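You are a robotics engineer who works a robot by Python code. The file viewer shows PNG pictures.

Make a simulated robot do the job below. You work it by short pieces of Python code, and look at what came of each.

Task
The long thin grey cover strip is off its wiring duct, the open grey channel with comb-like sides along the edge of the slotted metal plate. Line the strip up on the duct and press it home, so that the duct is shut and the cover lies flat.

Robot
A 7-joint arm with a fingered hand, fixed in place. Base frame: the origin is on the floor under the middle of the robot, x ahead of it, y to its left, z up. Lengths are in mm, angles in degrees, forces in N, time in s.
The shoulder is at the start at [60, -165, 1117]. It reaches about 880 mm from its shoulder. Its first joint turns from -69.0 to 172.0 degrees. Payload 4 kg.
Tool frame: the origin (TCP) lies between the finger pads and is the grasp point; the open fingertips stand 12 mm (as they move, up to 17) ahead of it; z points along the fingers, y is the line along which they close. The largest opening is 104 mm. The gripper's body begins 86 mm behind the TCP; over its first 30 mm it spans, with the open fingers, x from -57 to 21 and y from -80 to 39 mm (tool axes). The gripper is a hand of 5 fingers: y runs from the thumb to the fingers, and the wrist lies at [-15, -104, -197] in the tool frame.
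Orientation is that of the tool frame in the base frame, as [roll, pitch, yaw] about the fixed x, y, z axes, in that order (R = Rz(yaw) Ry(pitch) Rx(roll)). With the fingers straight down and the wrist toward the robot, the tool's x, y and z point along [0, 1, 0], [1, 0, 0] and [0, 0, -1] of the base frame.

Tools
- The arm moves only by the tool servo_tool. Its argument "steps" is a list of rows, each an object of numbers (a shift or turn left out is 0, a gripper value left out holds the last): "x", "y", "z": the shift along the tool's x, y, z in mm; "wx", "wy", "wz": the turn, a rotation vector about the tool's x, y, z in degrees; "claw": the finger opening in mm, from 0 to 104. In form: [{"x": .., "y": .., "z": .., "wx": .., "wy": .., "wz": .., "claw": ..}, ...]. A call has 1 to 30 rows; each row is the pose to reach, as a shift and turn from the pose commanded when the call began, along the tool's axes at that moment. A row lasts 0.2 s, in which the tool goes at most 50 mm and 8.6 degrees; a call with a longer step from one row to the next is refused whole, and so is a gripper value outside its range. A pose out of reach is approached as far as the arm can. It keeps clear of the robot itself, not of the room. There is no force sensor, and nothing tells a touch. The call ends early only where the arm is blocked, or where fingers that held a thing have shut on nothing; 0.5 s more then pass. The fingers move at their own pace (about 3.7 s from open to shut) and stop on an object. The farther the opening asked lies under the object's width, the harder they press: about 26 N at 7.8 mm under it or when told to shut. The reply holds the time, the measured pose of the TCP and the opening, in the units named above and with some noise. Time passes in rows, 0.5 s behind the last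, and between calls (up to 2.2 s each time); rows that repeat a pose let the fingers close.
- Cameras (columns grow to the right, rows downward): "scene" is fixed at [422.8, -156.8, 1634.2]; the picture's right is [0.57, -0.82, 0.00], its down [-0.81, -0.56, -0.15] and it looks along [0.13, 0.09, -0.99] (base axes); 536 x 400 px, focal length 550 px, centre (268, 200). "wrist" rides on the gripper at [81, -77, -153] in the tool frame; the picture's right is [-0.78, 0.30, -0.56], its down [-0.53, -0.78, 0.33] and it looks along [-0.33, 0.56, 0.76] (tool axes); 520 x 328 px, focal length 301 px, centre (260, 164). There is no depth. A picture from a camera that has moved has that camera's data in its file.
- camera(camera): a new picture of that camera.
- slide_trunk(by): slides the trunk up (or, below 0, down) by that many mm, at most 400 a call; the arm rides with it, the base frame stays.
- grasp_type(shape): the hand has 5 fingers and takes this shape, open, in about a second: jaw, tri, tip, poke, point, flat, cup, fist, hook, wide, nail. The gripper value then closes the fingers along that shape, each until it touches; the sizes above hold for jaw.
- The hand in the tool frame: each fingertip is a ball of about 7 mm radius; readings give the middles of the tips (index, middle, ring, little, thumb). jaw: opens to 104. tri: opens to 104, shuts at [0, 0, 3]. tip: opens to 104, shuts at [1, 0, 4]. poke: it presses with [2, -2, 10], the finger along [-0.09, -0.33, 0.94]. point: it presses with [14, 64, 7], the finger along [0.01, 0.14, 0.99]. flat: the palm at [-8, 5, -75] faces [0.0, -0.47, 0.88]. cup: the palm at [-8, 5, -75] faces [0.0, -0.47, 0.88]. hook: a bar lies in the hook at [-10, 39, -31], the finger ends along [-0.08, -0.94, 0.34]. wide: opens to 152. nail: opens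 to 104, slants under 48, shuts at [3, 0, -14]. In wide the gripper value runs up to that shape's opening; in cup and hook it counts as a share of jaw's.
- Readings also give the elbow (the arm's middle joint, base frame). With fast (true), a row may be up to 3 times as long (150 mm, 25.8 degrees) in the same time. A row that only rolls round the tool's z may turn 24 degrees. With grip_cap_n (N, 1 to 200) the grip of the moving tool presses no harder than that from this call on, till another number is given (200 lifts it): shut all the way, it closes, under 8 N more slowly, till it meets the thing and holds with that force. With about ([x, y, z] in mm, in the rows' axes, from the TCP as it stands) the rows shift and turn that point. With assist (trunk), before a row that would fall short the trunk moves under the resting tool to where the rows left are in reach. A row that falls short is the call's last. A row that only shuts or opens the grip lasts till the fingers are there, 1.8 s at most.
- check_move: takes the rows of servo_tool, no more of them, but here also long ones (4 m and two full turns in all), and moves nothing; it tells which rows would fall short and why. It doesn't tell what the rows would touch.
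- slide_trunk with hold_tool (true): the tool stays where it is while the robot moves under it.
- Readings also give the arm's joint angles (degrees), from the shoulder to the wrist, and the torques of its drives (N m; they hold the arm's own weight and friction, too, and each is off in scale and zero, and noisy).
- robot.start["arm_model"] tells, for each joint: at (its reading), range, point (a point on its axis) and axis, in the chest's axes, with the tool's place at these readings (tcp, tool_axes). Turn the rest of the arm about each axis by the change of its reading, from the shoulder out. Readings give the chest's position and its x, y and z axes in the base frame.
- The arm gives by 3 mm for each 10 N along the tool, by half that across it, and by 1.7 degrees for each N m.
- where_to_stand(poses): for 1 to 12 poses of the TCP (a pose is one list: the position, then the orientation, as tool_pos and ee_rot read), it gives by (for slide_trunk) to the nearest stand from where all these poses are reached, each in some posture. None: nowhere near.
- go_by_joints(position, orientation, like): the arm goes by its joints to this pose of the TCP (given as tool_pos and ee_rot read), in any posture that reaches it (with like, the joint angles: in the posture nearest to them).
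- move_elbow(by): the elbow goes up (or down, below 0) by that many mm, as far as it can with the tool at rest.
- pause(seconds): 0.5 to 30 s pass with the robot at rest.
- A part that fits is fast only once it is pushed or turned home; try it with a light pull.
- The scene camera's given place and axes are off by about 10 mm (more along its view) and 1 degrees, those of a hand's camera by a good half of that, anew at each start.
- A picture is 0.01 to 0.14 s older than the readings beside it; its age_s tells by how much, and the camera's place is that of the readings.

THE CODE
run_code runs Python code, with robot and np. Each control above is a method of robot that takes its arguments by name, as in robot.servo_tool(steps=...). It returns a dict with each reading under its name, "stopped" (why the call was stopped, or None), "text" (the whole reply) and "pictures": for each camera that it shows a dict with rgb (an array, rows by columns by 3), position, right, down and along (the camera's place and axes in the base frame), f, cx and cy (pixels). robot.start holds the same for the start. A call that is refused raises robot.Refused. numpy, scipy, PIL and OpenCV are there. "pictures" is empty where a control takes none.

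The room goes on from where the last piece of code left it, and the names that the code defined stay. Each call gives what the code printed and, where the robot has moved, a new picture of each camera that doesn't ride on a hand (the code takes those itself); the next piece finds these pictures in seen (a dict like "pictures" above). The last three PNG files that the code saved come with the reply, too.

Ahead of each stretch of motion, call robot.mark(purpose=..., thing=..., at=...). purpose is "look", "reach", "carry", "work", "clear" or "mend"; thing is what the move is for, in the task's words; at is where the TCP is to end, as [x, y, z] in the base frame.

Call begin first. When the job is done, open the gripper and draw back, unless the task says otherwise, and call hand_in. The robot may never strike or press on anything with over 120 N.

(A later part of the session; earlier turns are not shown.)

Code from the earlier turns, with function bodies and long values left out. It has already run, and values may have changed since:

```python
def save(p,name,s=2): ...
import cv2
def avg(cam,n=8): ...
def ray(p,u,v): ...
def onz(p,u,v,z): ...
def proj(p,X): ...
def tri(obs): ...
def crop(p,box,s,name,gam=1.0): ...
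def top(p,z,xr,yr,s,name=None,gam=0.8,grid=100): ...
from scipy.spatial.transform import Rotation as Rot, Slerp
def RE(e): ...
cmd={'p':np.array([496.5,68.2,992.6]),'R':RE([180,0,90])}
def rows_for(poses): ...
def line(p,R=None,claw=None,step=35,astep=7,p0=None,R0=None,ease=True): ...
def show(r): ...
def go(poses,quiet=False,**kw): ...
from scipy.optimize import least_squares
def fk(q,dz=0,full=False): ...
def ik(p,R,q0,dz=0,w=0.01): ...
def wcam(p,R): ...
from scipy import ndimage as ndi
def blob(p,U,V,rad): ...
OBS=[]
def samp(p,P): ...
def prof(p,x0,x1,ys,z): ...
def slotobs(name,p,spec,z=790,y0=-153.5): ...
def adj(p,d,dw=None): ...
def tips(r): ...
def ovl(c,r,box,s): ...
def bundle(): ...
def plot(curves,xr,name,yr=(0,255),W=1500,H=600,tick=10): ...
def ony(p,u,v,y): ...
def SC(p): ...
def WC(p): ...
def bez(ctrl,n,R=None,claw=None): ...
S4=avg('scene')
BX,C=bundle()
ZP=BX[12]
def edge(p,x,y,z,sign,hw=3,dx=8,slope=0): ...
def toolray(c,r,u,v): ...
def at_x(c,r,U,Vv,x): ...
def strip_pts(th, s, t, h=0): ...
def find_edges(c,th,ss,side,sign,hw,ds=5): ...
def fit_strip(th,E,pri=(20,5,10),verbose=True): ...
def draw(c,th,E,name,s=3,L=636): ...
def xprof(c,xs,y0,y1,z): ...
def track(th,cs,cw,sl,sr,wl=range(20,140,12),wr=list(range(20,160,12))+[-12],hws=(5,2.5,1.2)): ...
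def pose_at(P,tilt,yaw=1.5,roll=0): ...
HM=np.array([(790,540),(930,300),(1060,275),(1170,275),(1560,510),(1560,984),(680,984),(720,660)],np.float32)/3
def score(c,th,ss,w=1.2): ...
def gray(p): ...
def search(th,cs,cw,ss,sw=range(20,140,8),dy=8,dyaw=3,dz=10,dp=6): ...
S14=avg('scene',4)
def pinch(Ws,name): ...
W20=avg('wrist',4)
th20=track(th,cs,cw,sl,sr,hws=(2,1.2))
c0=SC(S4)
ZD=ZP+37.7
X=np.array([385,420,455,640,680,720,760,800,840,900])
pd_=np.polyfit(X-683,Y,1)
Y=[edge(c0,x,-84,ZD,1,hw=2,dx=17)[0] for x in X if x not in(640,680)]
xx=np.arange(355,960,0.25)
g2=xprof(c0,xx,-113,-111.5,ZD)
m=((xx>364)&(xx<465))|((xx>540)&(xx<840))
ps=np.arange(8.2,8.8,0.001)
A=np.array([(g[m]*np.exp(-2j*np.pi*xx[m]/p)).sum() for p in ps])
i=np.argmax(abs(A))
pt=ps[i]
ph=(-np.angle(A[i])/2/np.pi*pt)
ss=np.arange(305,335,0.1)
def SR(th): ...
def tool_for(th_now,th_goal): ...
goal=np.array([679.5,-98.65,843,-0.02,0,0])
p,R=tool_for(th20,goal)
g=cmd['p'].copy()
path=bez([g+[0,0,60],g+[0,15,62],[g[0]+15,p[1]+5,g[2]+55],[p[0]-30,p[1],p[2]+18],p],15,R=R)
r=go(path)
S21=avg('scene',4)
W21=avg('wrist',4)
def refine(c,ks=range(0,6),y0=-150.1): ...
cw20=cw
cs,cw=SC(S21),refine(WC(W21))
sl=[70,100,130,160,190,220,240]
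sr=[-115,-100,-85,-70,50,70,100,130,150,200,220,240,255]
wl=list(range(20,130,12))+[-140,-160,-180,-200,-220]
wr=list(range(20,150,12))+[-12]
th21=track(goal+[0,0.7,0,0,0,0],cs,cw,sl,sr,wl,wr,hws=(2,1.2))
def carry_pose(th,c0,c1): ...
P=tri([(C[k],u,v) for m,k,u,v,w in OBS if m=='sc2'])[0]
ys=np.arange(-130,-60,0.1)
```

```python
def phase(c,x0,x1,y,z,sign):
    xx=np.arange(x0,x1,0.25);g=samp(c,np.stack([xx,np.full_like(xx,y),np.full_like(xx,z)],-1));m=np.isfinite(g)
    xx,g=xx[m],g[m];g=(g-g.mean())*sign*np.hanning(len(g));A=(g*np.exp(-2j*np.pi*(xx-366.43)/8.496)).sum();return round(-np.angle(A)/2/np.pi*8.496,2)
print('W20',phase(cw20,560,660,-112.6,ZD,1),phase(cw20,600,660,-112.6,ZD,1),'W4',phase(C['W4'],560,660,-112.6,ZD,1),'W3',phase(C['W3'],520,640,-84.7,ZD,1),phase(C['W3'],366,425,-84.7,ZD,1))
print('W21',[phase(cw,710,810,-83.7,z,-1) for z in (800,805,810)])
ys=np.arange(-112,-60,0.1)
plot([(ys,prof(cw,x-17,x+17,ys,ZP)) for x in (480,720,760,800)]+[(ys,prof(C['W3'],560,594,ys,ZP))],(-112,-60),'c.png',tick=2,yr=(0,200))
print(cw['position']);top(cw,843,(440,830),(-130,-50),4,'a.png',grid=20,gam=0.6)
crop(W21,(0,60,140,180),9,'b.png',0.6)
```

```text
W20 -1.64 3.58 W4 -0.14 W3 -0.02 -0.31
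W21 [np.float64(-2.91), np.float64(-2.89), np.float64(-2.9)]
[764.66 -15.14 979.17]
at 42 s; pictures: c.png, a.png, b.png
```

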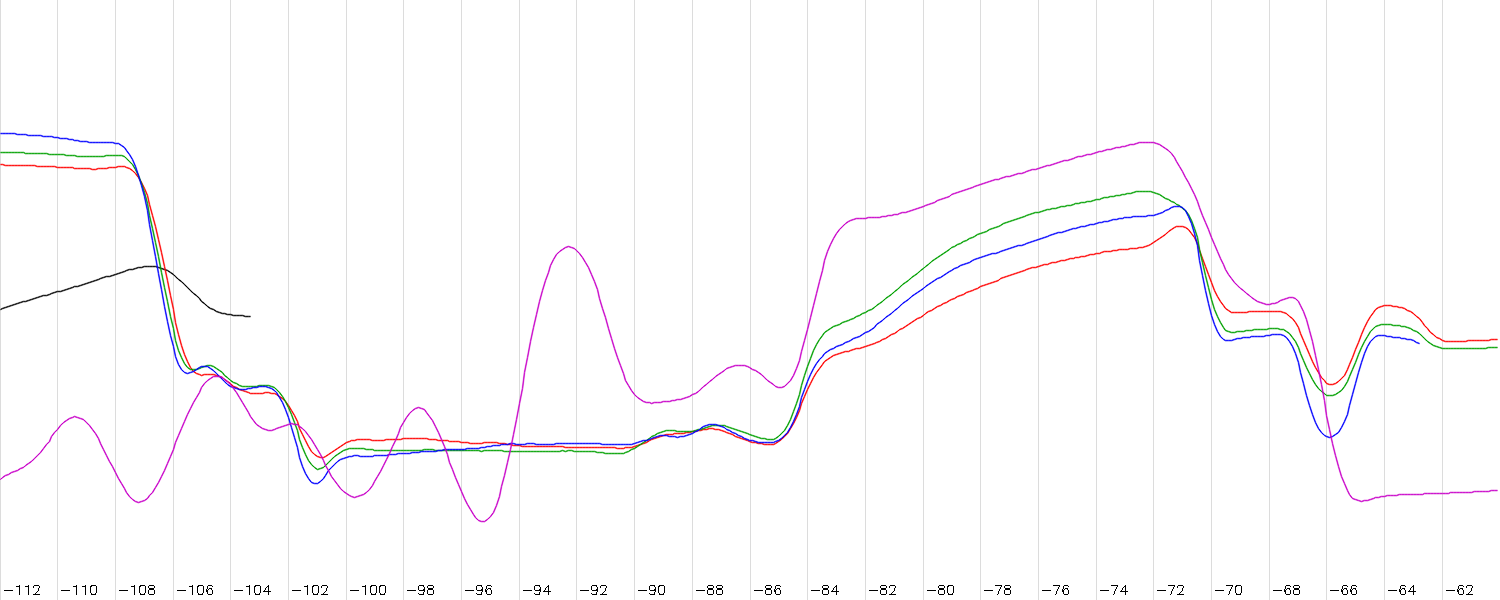

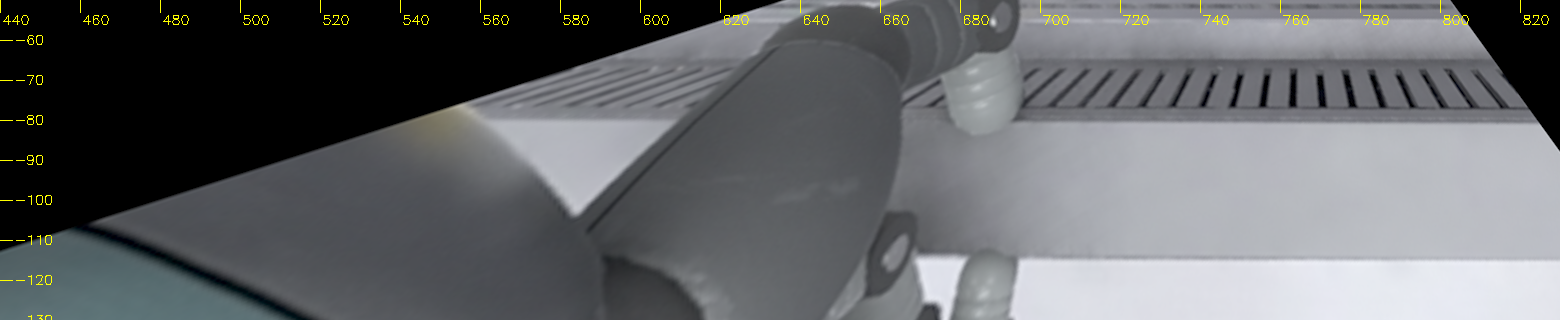

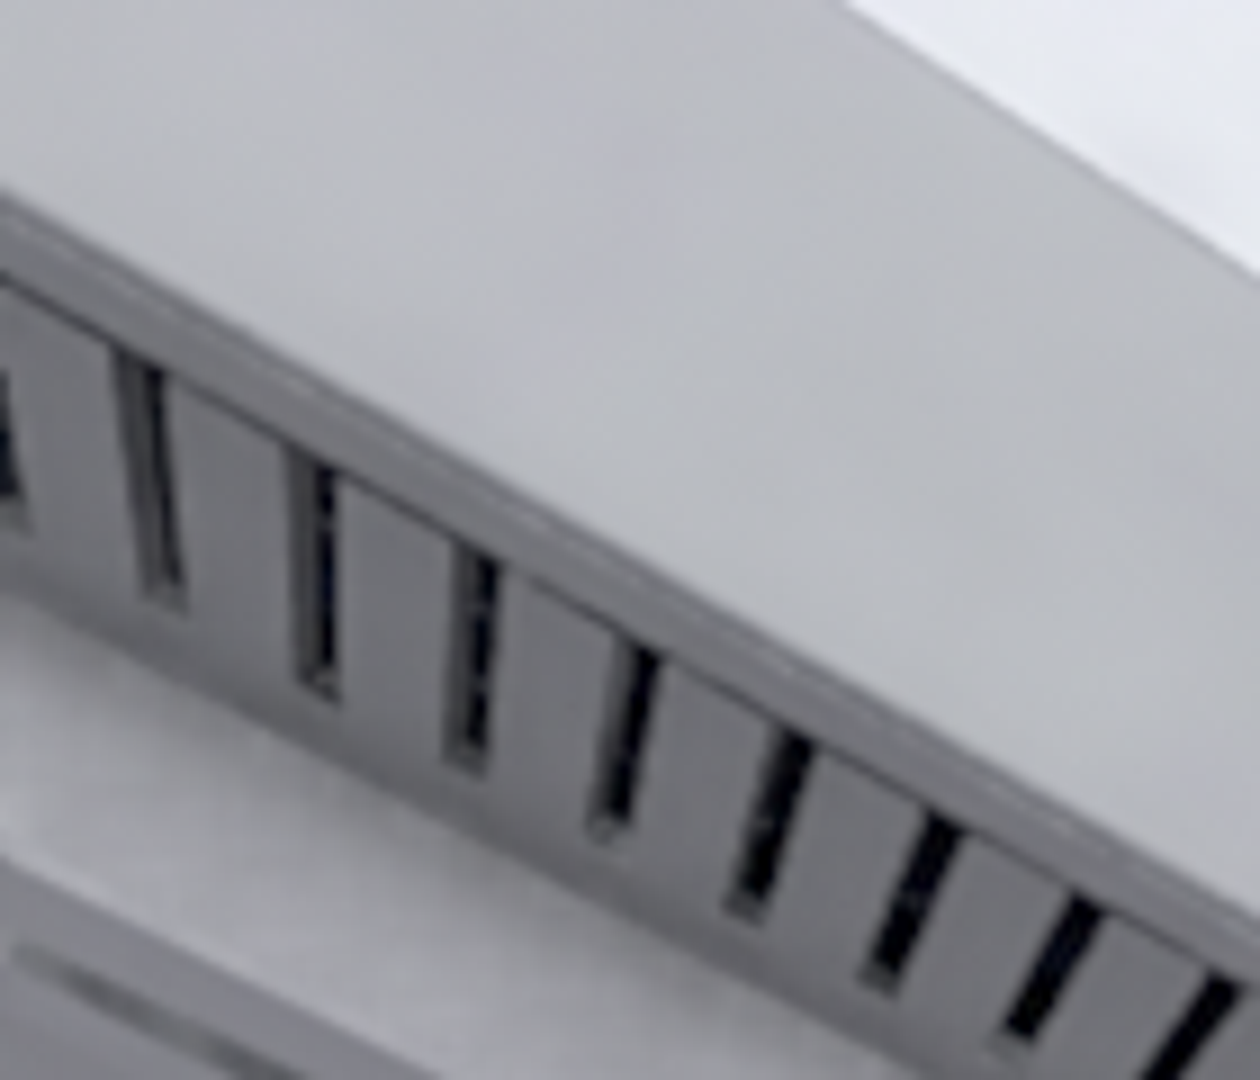

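```python
now=np.array([679.4,-97.3,843.0,0.08,0.45,-0.4]);goal=np.array([680.9,-98.65,836,-0.02,0,0])
p,R=tool_for(now,goal);g=cmd['p'].copy()
r=go([(p+[0,0,5],R,None),(p+[0,0,2],R,None),(p,R,None)]);r22=r
S22=avg('scene',6);W22=avg('wrist',4)
cs,cw=SC(S22),refine(WC(W22))
wl=list(range(20,130,12))+[-80,-92,-104,-114]
th22=track(goal,cs,cw,sl,sr,wl,wr,hws=(2,1.2))
k=carry_pose(th20,cw20,cw);print('by kinematics',k,'phase',phase(cw,710,810,-83.7,805,-1))
ys=np.arange(-125,-70,0.1)
plot([(ys,prof(cs,x-15,x+15,ys,836)) for x in (590,760,820,905)],(-125,-70),'c.png',tick=2,yr=(40,160))
```

```text
cmd [ 683.5 -100.4  821.2]
stopped None
clock 43.6
tool_pos [683.0, -99.5, 822.7]
ee_rot [179.2, -0.3, -0.3]
opening 27.9
fingertips [[2.5, 21.1, -13.0], [-8.8, -3.3, -59.5], [-25.4, -4.0, -65.4], [-37.1, -5.6, -71.0], [2.8, -23.3, -15.0]]
joint angles [89.8, 0.7, -117.6, 38.7, -98.5, 95.8, -51.8]
joint torques [22.46, 1.68, 3.54, -1.89, -0.63, 0.56, -0.14]
elbow [398.8, -150.2, 1109.0]
chest position [4.1, -1.4, 1117.0]
refine 24 [ 0.    1.18  1.37 -0.01 -0.06 -0.07] 2.87
pose [680.9  -99.14 834.62  -1.6    0.47  -0.59] sd [0.13 0.25 0.07 0.15 0.27] n 33 outl 2 med 0.28
[[ 362.03  -90.25  832.03]
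 [ 999.77 -108.03  837.22]]
by kinematics [681.69 -98.62 835.9   -0.1   -0.06   0.39] phase -3.41
at 44 s; pictures: scene, a.png, b.png, c.png
```

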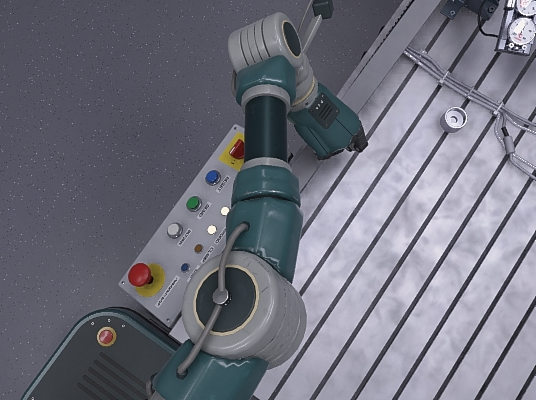

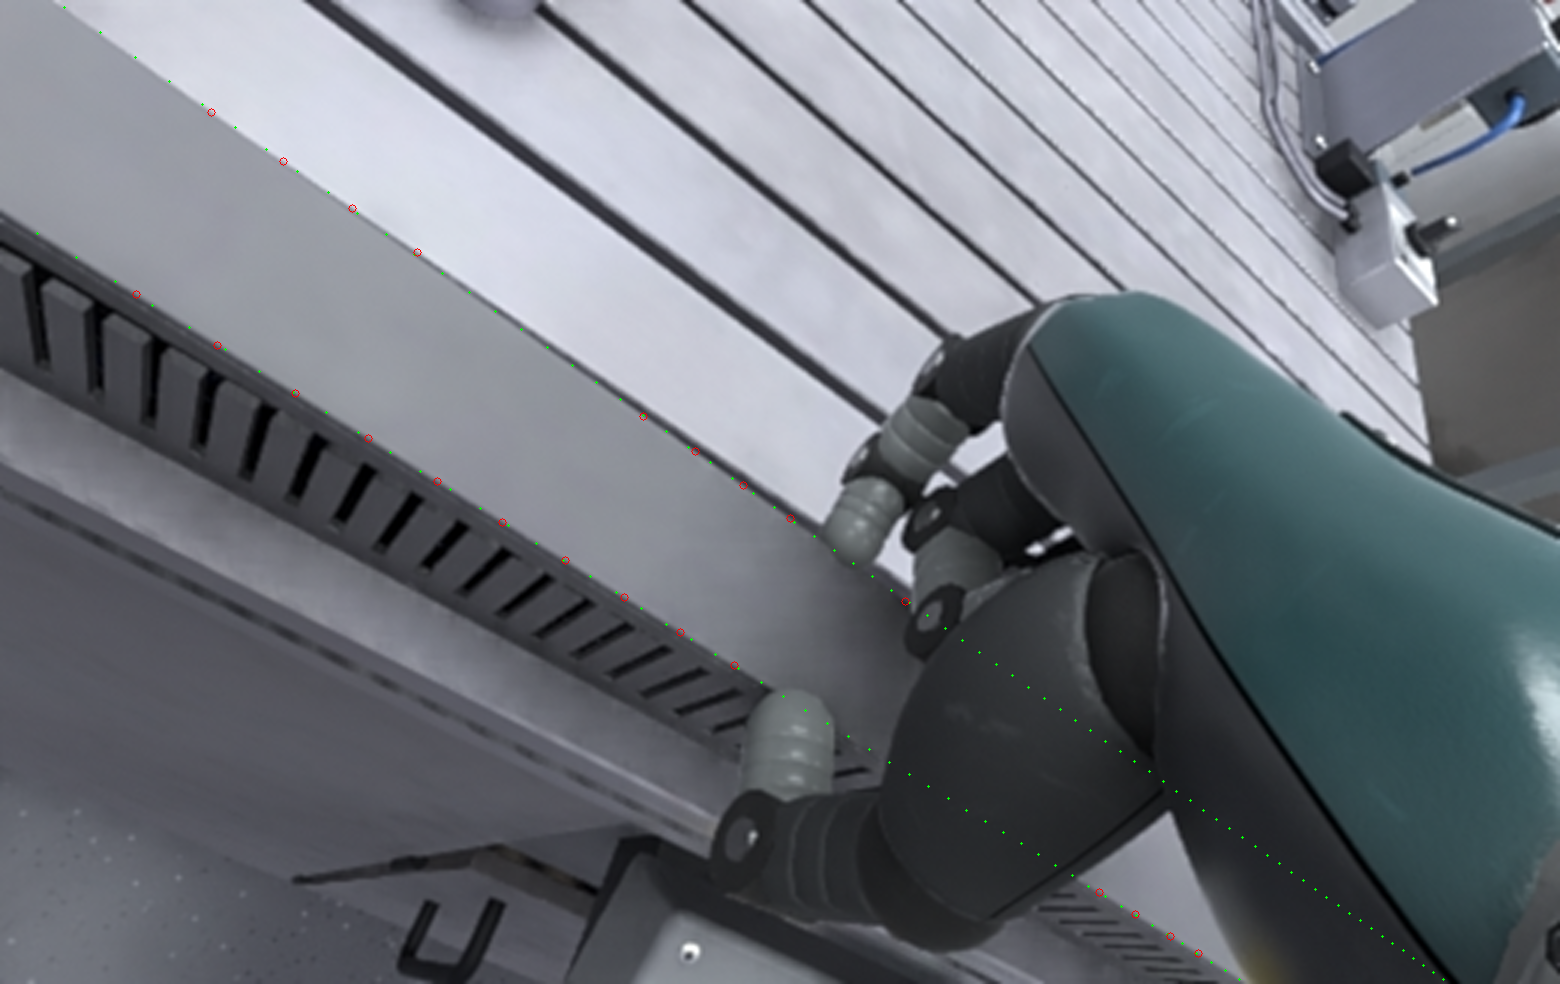

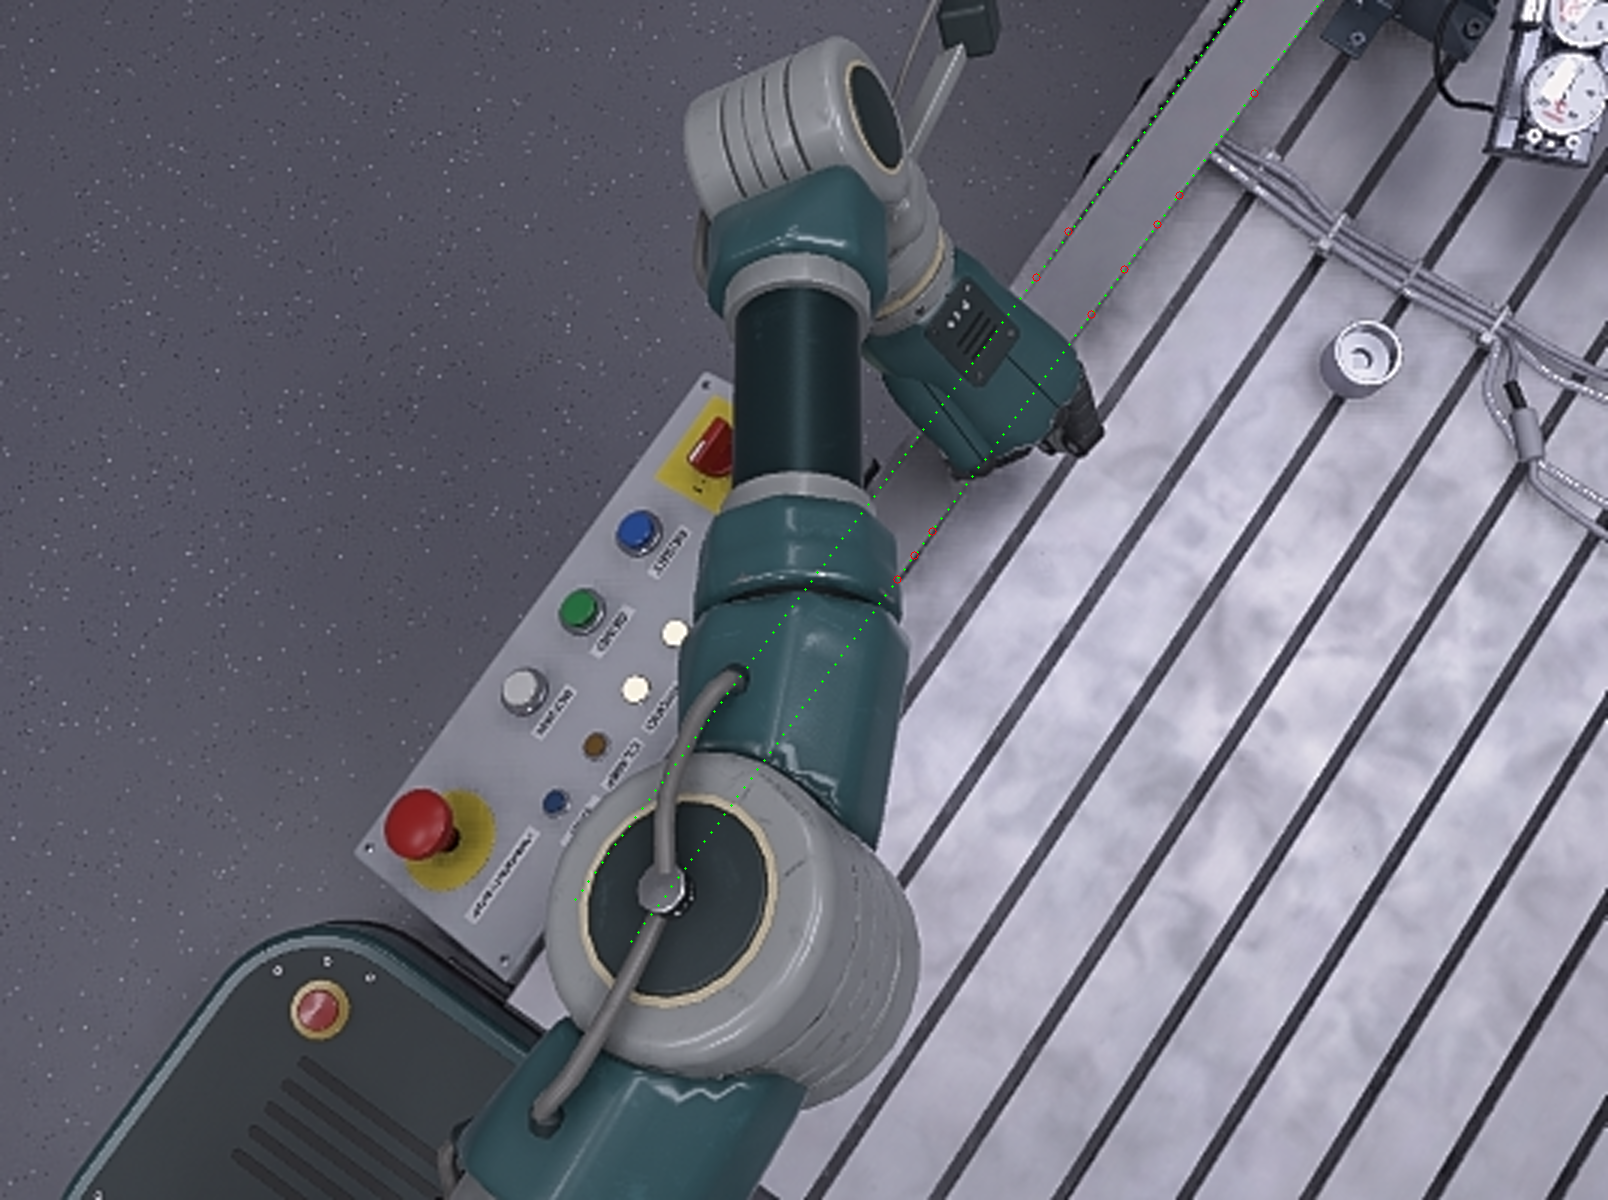

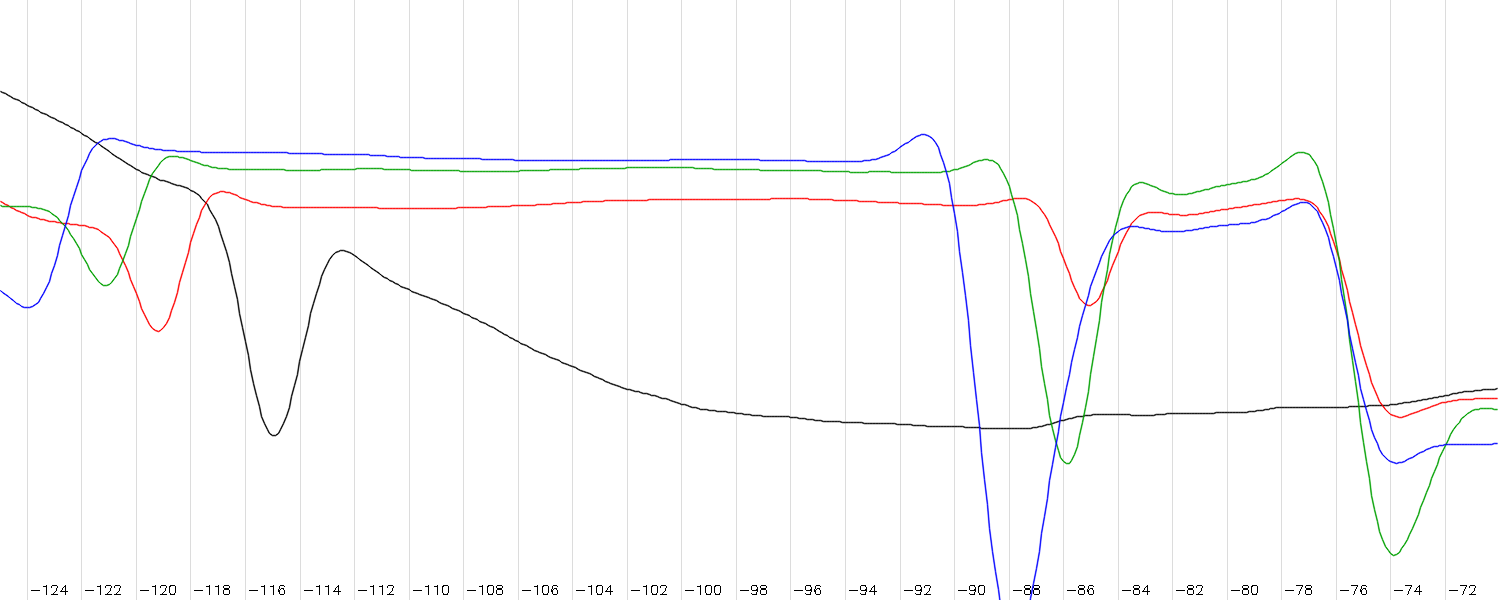

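```python
def refine(c,ks=range(1,6),y0=-150.1,ex=(720,745,770,795,820)):
    spec=[]
    for k in ks:
        xs=[]
        for x in range(400,800,25):
            ok=True
            for dx in(-12,12):
                u,v=proj(c,[x+dx,y0-50*k,ZP]);ok&=bool(5<u<400 and 5<v<323 and cv2.pointPolygonTest(HM,(float(u),float(v)),True)<-10)
            if ok: xs.append(x)
        spec.append((k,xs))
    O=[(BX[13]-BX[14]*k,u,v) for _,k,u,v in slotobs('w',c,spec,z=ZP,y0=y0)]
    for x in ex:
        for yt,sg in((-83.65,1),(-70.1,-1)):
            y,d=edge(c,x,yt,ZP,sg,hw=2.5)
            if np.isfinite(y) and d>4: O.append((yt,*proj(c,[x,y,ZP])))
    def f(d):
        cc=adj(c,np.zeros(6),d);r=[]
        for yt,u,v in O:
            P=onz(cc,u,v,ZP);r.append((P[1]-(yt+BX[15]*1e-3*(P[0]-600)))/0.2)
        return np.r_[r,d[:3]/0.8,d[3:]/0.1]
    s=least_squares(f,np.zeros(6),loss='soft_l1');print('refine',len(O),s.x,np.sqrt(np.mean(s.fun**2)).round(2))
    return adj(c,np.zeros(6),s.x)
th21=track(th21,SC(S21),refine(WC(W21)),sl,sr,wl,wr,hws=(2,1.2))
S22b=avg('scene',6);W22b=avg('wrist',4)
th22=track(th22,SC(S22),refine(WC(W22)),sl,sr,wl,wr,hws=(2,1.2))
cs,cw=SC(S22b),refine(WC(W22b))
th22=track(th22,cs,cw,sl,sr,wl,wr,hws=(2,1.2))
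pinch([W21,W22,W22b],'c.png')
```

```text
refine 31 [ 0.    0.92  0.75 -0.11 -0.04  0.03] 0.64
pose [679.5  -97.25 843.     0.1    0.57  -1.03] sd [0.11 0.22 0.04 0.09 0.29] n 44 outl 2 med 0.3
[[360.52 -97.82 839.81]
 [998.48 -96.67 846.2 ]]
refine 29 [ 0.    0.45  0.26 -0.09 -0.06 -0.02] 0.77
pose [680.9  -99.32 835.1   -1.67   0.23  -0.  ] sd [0.17 0.31 0.05 0.1  0.28] n 41 outl 5 med 0.34
[[ 362.04  -90.05  833.85]
 [ 999.76 -108.59  836.36]]
refine 29 [ 0.    0.45  0.26 -0.09 -0.06 -0.02] 0.77
pose [680.9  -99.35 835.88  -1.68   0.18  -2.98] sd [0.17 0.33 0.05 0.11 0.43] n 40 outl 6 med 0.22
[[ 362.04  -90.01  834.9 ]
 [ 999.76 -108.7   836.86]]
at 44 s; pictures: a.png, b.png, c.png
```

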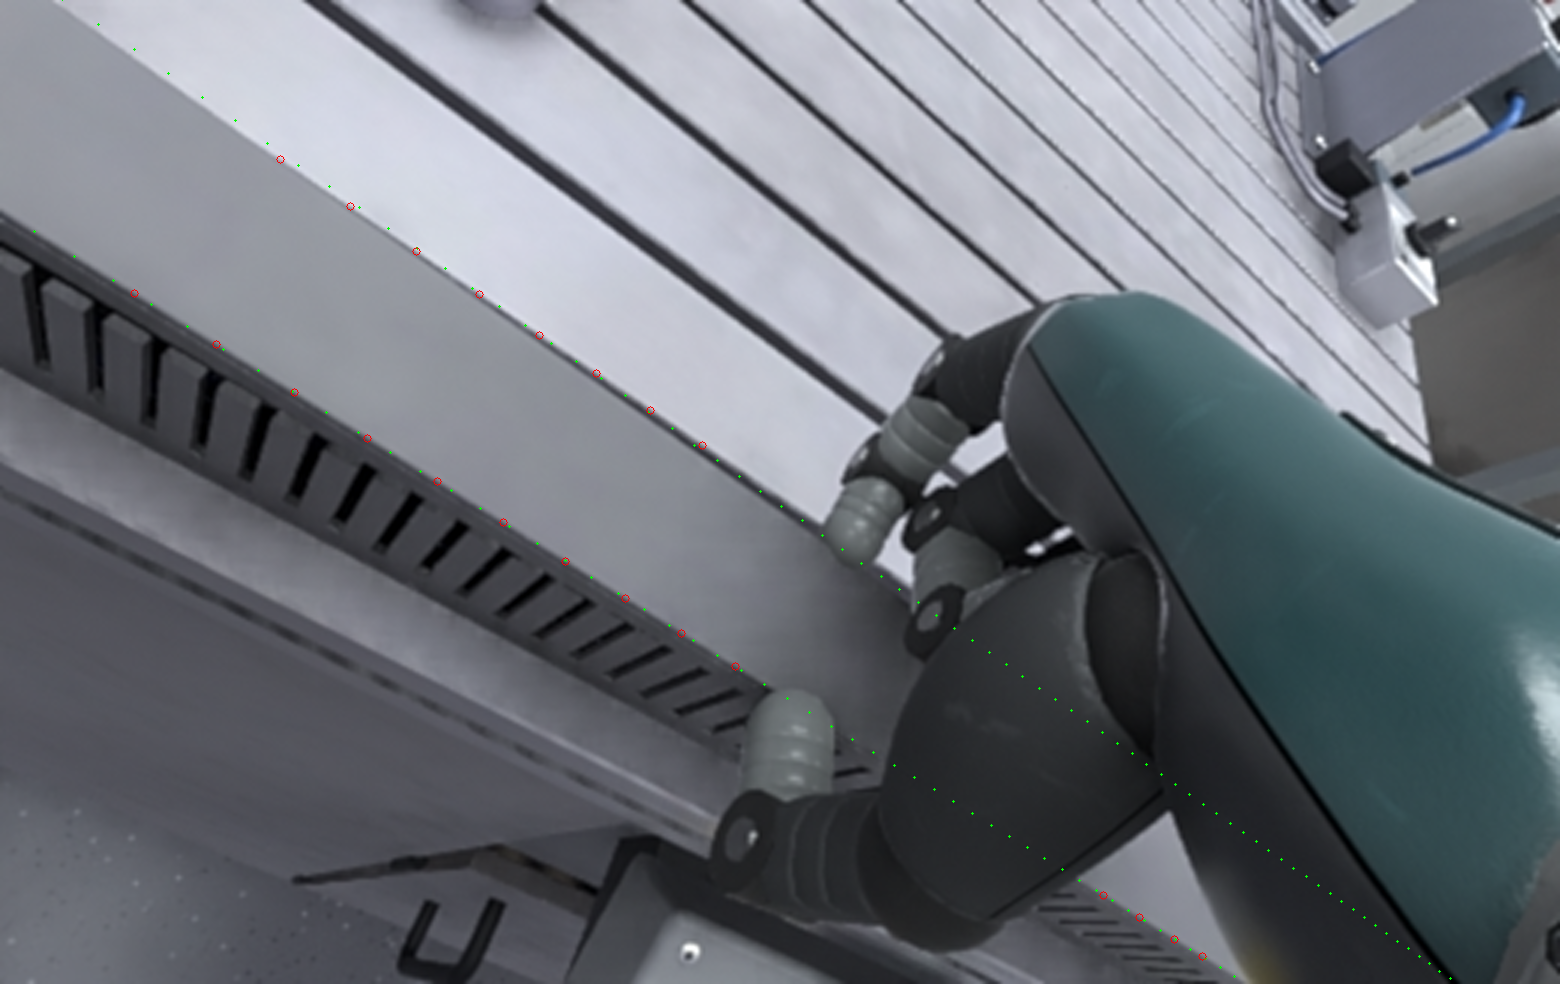

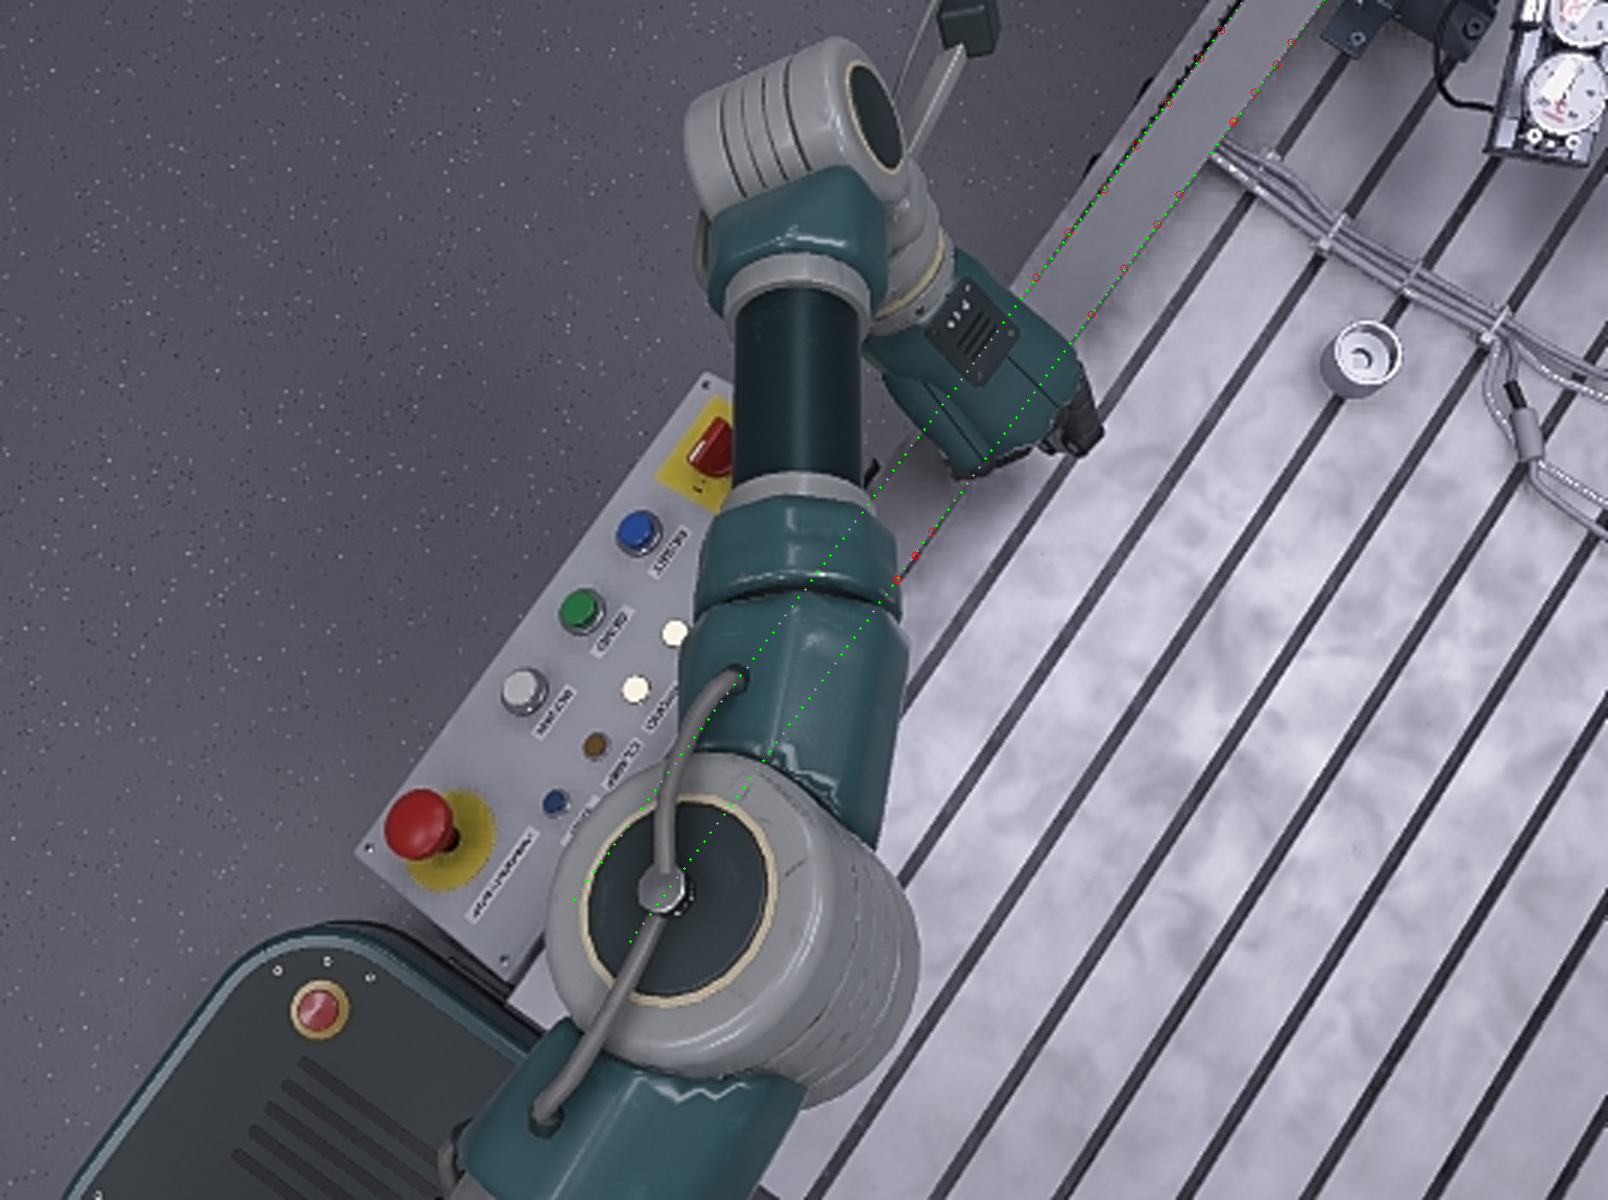

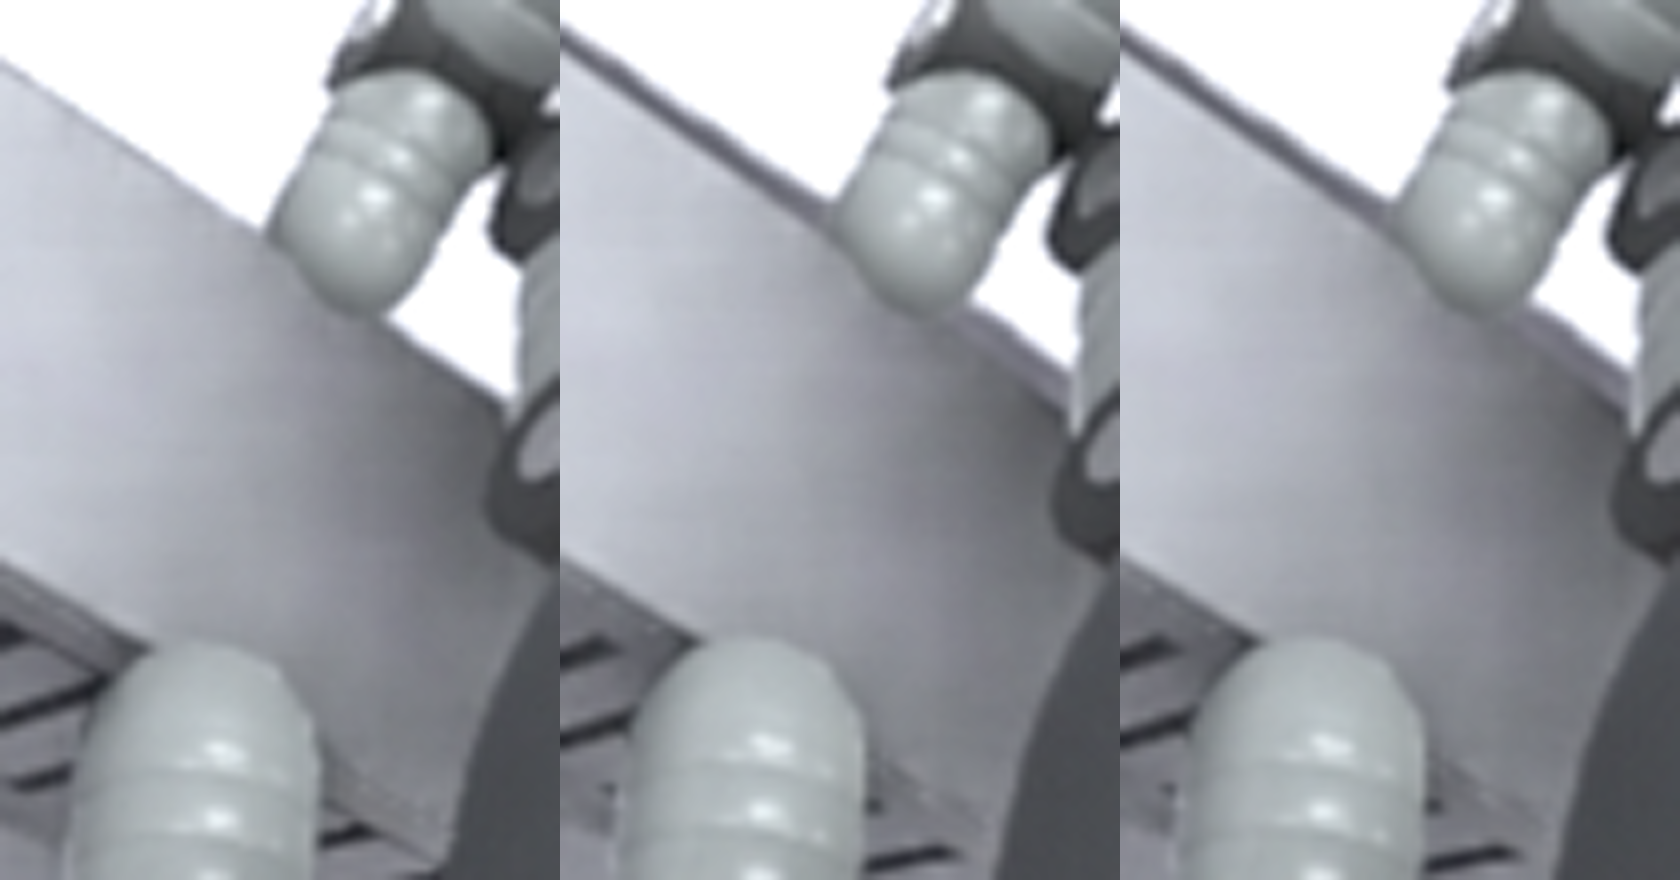

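```python
now=np.array([680.2,-99.3,835.5,-1.67,0.2,0]);goal=np.array([680.9,-98.65,836.3,-0.02,0,0])
p,R=tool_for(now,goal);g=cmd['p'].copy();s_=Slerp([0,1],Rot.concatenate([cmd['R'],R]))
r=go([(g+(p-g)*s+[0,0,h],s_(s),None) for s,h in ((0.15,1.5),(0.5,1.8),(0.85,1),(1,0))]);r23=r
S23=avg('scene',6);W23=avg('wrist',4)
cs,cw=SC(S23),refine(WC(W23))
def track2(th,cs,cw,sl,sr,wl,wr,wsign=1,hws=(2,1.2,0.8)):
    for hw in hws:
        E=find_edges(cs,th,sl,1,-1,hw)+find_edges(cs,th,sr,-1,1,hw)+find_edges(cw,th,wl,1,-1,hw)+find_edges(cw,th,wr,-1,wsign,hw)
        th=fit_strip(th,E,pri=(20,5,1.5),verbose=hw==hws[-1])
    draw(cw,th,E,'a.png');print(strip_pts(th,np.array([-319,319.]),0));return th
th23=track2(goal,cs,cw,sl,sr,wl,wr)
k=carry_pose(th20,cw20,cw);print('by kinematics',k,'phase',phase(cw,710,810,-83.7,805,-1))
plot([(ys,prof(cs,x-15,x+15,ys,836)) for x in (590,760,820,905)],(-125,-70),'c.png',tick=2,yr=(40,160))
```

```text
cmd [684.2 -99.6 822. ]
stopped None
clock 44.8
tool_pos [683.1, -99.4, 821.3]
ee_rot [179.1, 0.4, 1.3]
opening 27.9
fingertips [[2.5, 21.1, -13.0], [-8.8, -3.3, -59.5], [-25.4, -4.0, -65.4], [-37.1, -5.6, -71.0], [2.8, -23.3, -15.0]]
joint angles [90.0, 0.8, -117.7, 39.1, -98.7, 95.5, -53.2]
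joint torques [22.74, 1.91, 3.39, -1.87, -0.74, 0.46, -0.21]
elbow [401.4, -152.5, 1106.7]
chest position [4.1, -1.4, 1117.0]
refine 31 [-0.   -0.47 -0.28  0.02 -0.06  0.02] 0.68
pose [680.9  -97.91 836.76  -0.11  -0.01   0.17] sd [0.11 0.2  0.04 0.09 0.18] n 35 outl 0 med 0.04
[[361.9  -97.28 836.84]
 [999.9  -98.54 836.69]]
by kinematics [682.83 -98.49 836.09   1.63  -0.63   0.31] phase -2.68
at 45 s; pictures: scene, a.png, c.png
```

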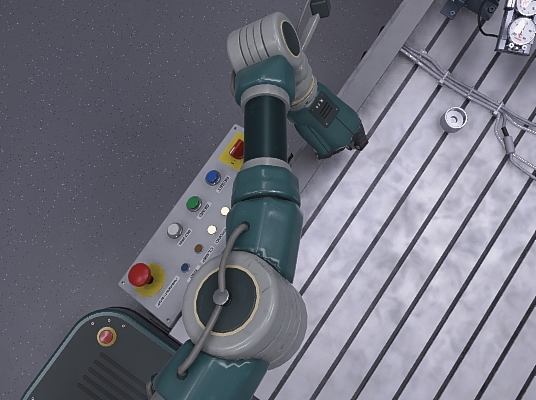

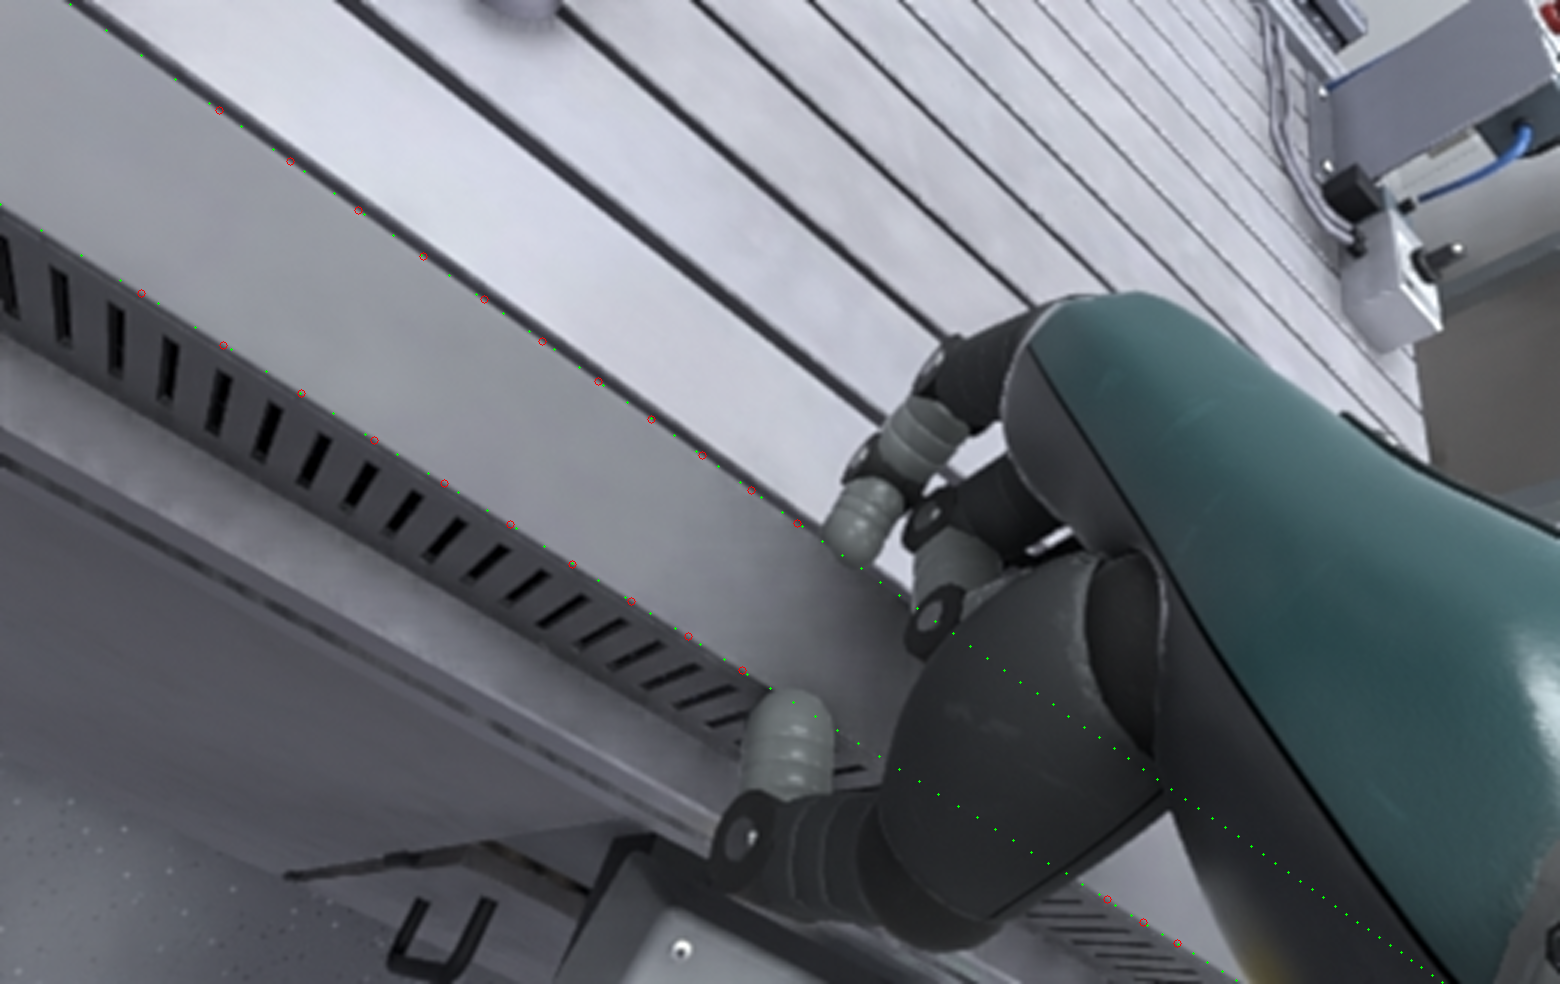

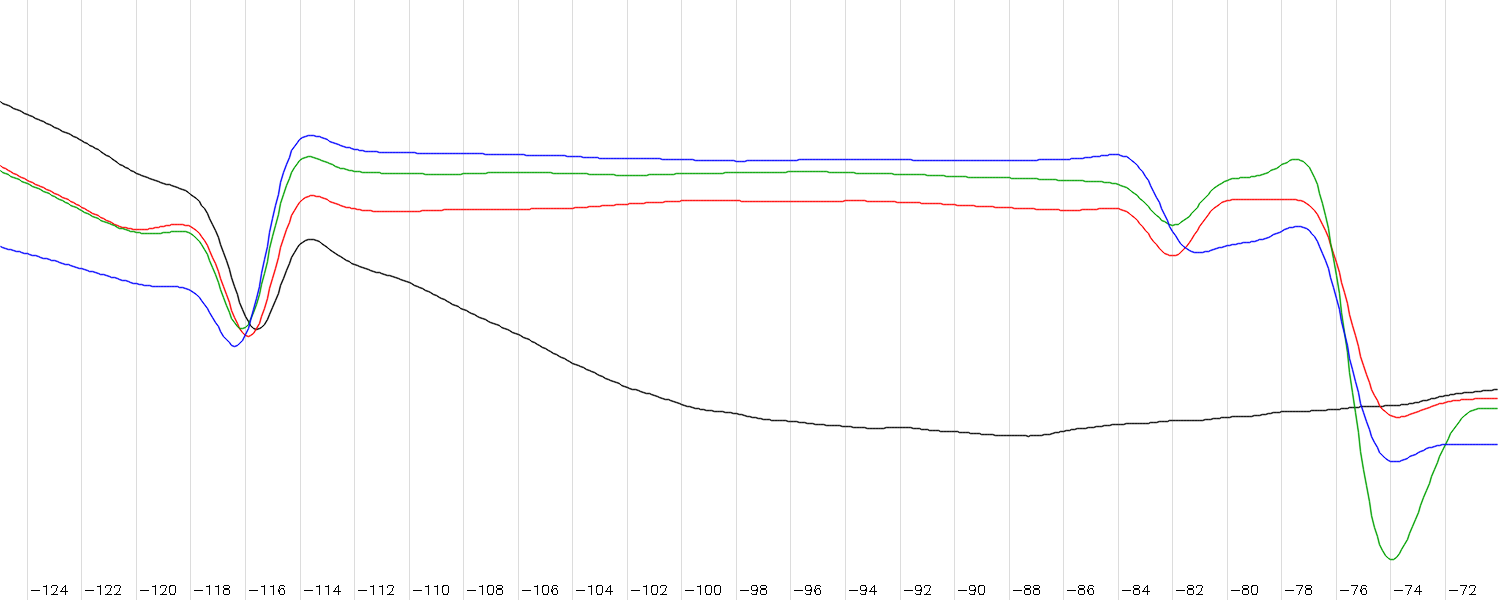

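```python
now=np.array([680.6,-98.35,836,-0.12,-0.15,0]);goal=np.array([680.9,-98.65,830,-0.02,0,0])
p,R=tool_for(now,goal)
robot.mark(purpose='carry',thing='cover strip',at=[float(v) for v in p])
r=go([(p+[0,0,h],R,None) for h in (5,3.5,1.7,0)]);r24=r
S24=avg('scene',6);W24=avg('wrist',4)
cs,cw=SC(S24),refine(WC(W24))
th24=track2(goal+[0,0,2.5,0,0,0],cs,cw,sl,sr,wl,wr,hws=(2.5,1.2,0.8))
k=carry_pose(th20,cw20,cw);print('by kinematics',k,'phase',phase(cw,710,810,-83.7,805,-1))
plot([(ys,prof(cs,x-15,x+15,ys,th24[2])) for x in (590,760,820,905)],(-125,-70),'c.png',tick=2,yr=(40,160));pinch([W23,W24],'b.png')
```

```text
cmd [684.5 -99.9 816. ]
stopped None
clock 45.8
tool_pos [684.3, -99.7, 817.4]
ee_rot [179.1, 0.4, 1.3]
opening 27.9
fingertips [[2.5, 21.1, -13.0], [-8.8, -3.3, -59.5], [-25.4, -4.0, -65.4], [-37.1, -5.6, -71.0], [3.6, -23.8, -14.9]]
joint angles [89.3, 0.5, -117.9, 38.2, -98.8, 95.0, -53.5]
joint torques [21.91, 1.7, 3.48, -2.12, -0.92, 0.53, -0.19]
elbow [399.6, -150.2, 1103.7]
chest position [4.0, -1.1, 1117.0]
refine 30 [ 0.    0.21 -0.35 -0.04 -0.02  0.  ] 0.76
pose [680.9  -98.5  831.66  -0.12  -0.11  -0.48] sd [0.12 0.22 0.04 0.09 0.2 ] n 37 outl 1 med 0.06
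[[361.9  -97.85 832.3 ]
 [999.9  -99.16 831.03]]
by kinematics [682.22 -99.22 830.7    1.6   -0.69   0.33] phase -4.12
at 46 s; pictures: scene, a.png, c.png, b.png
```

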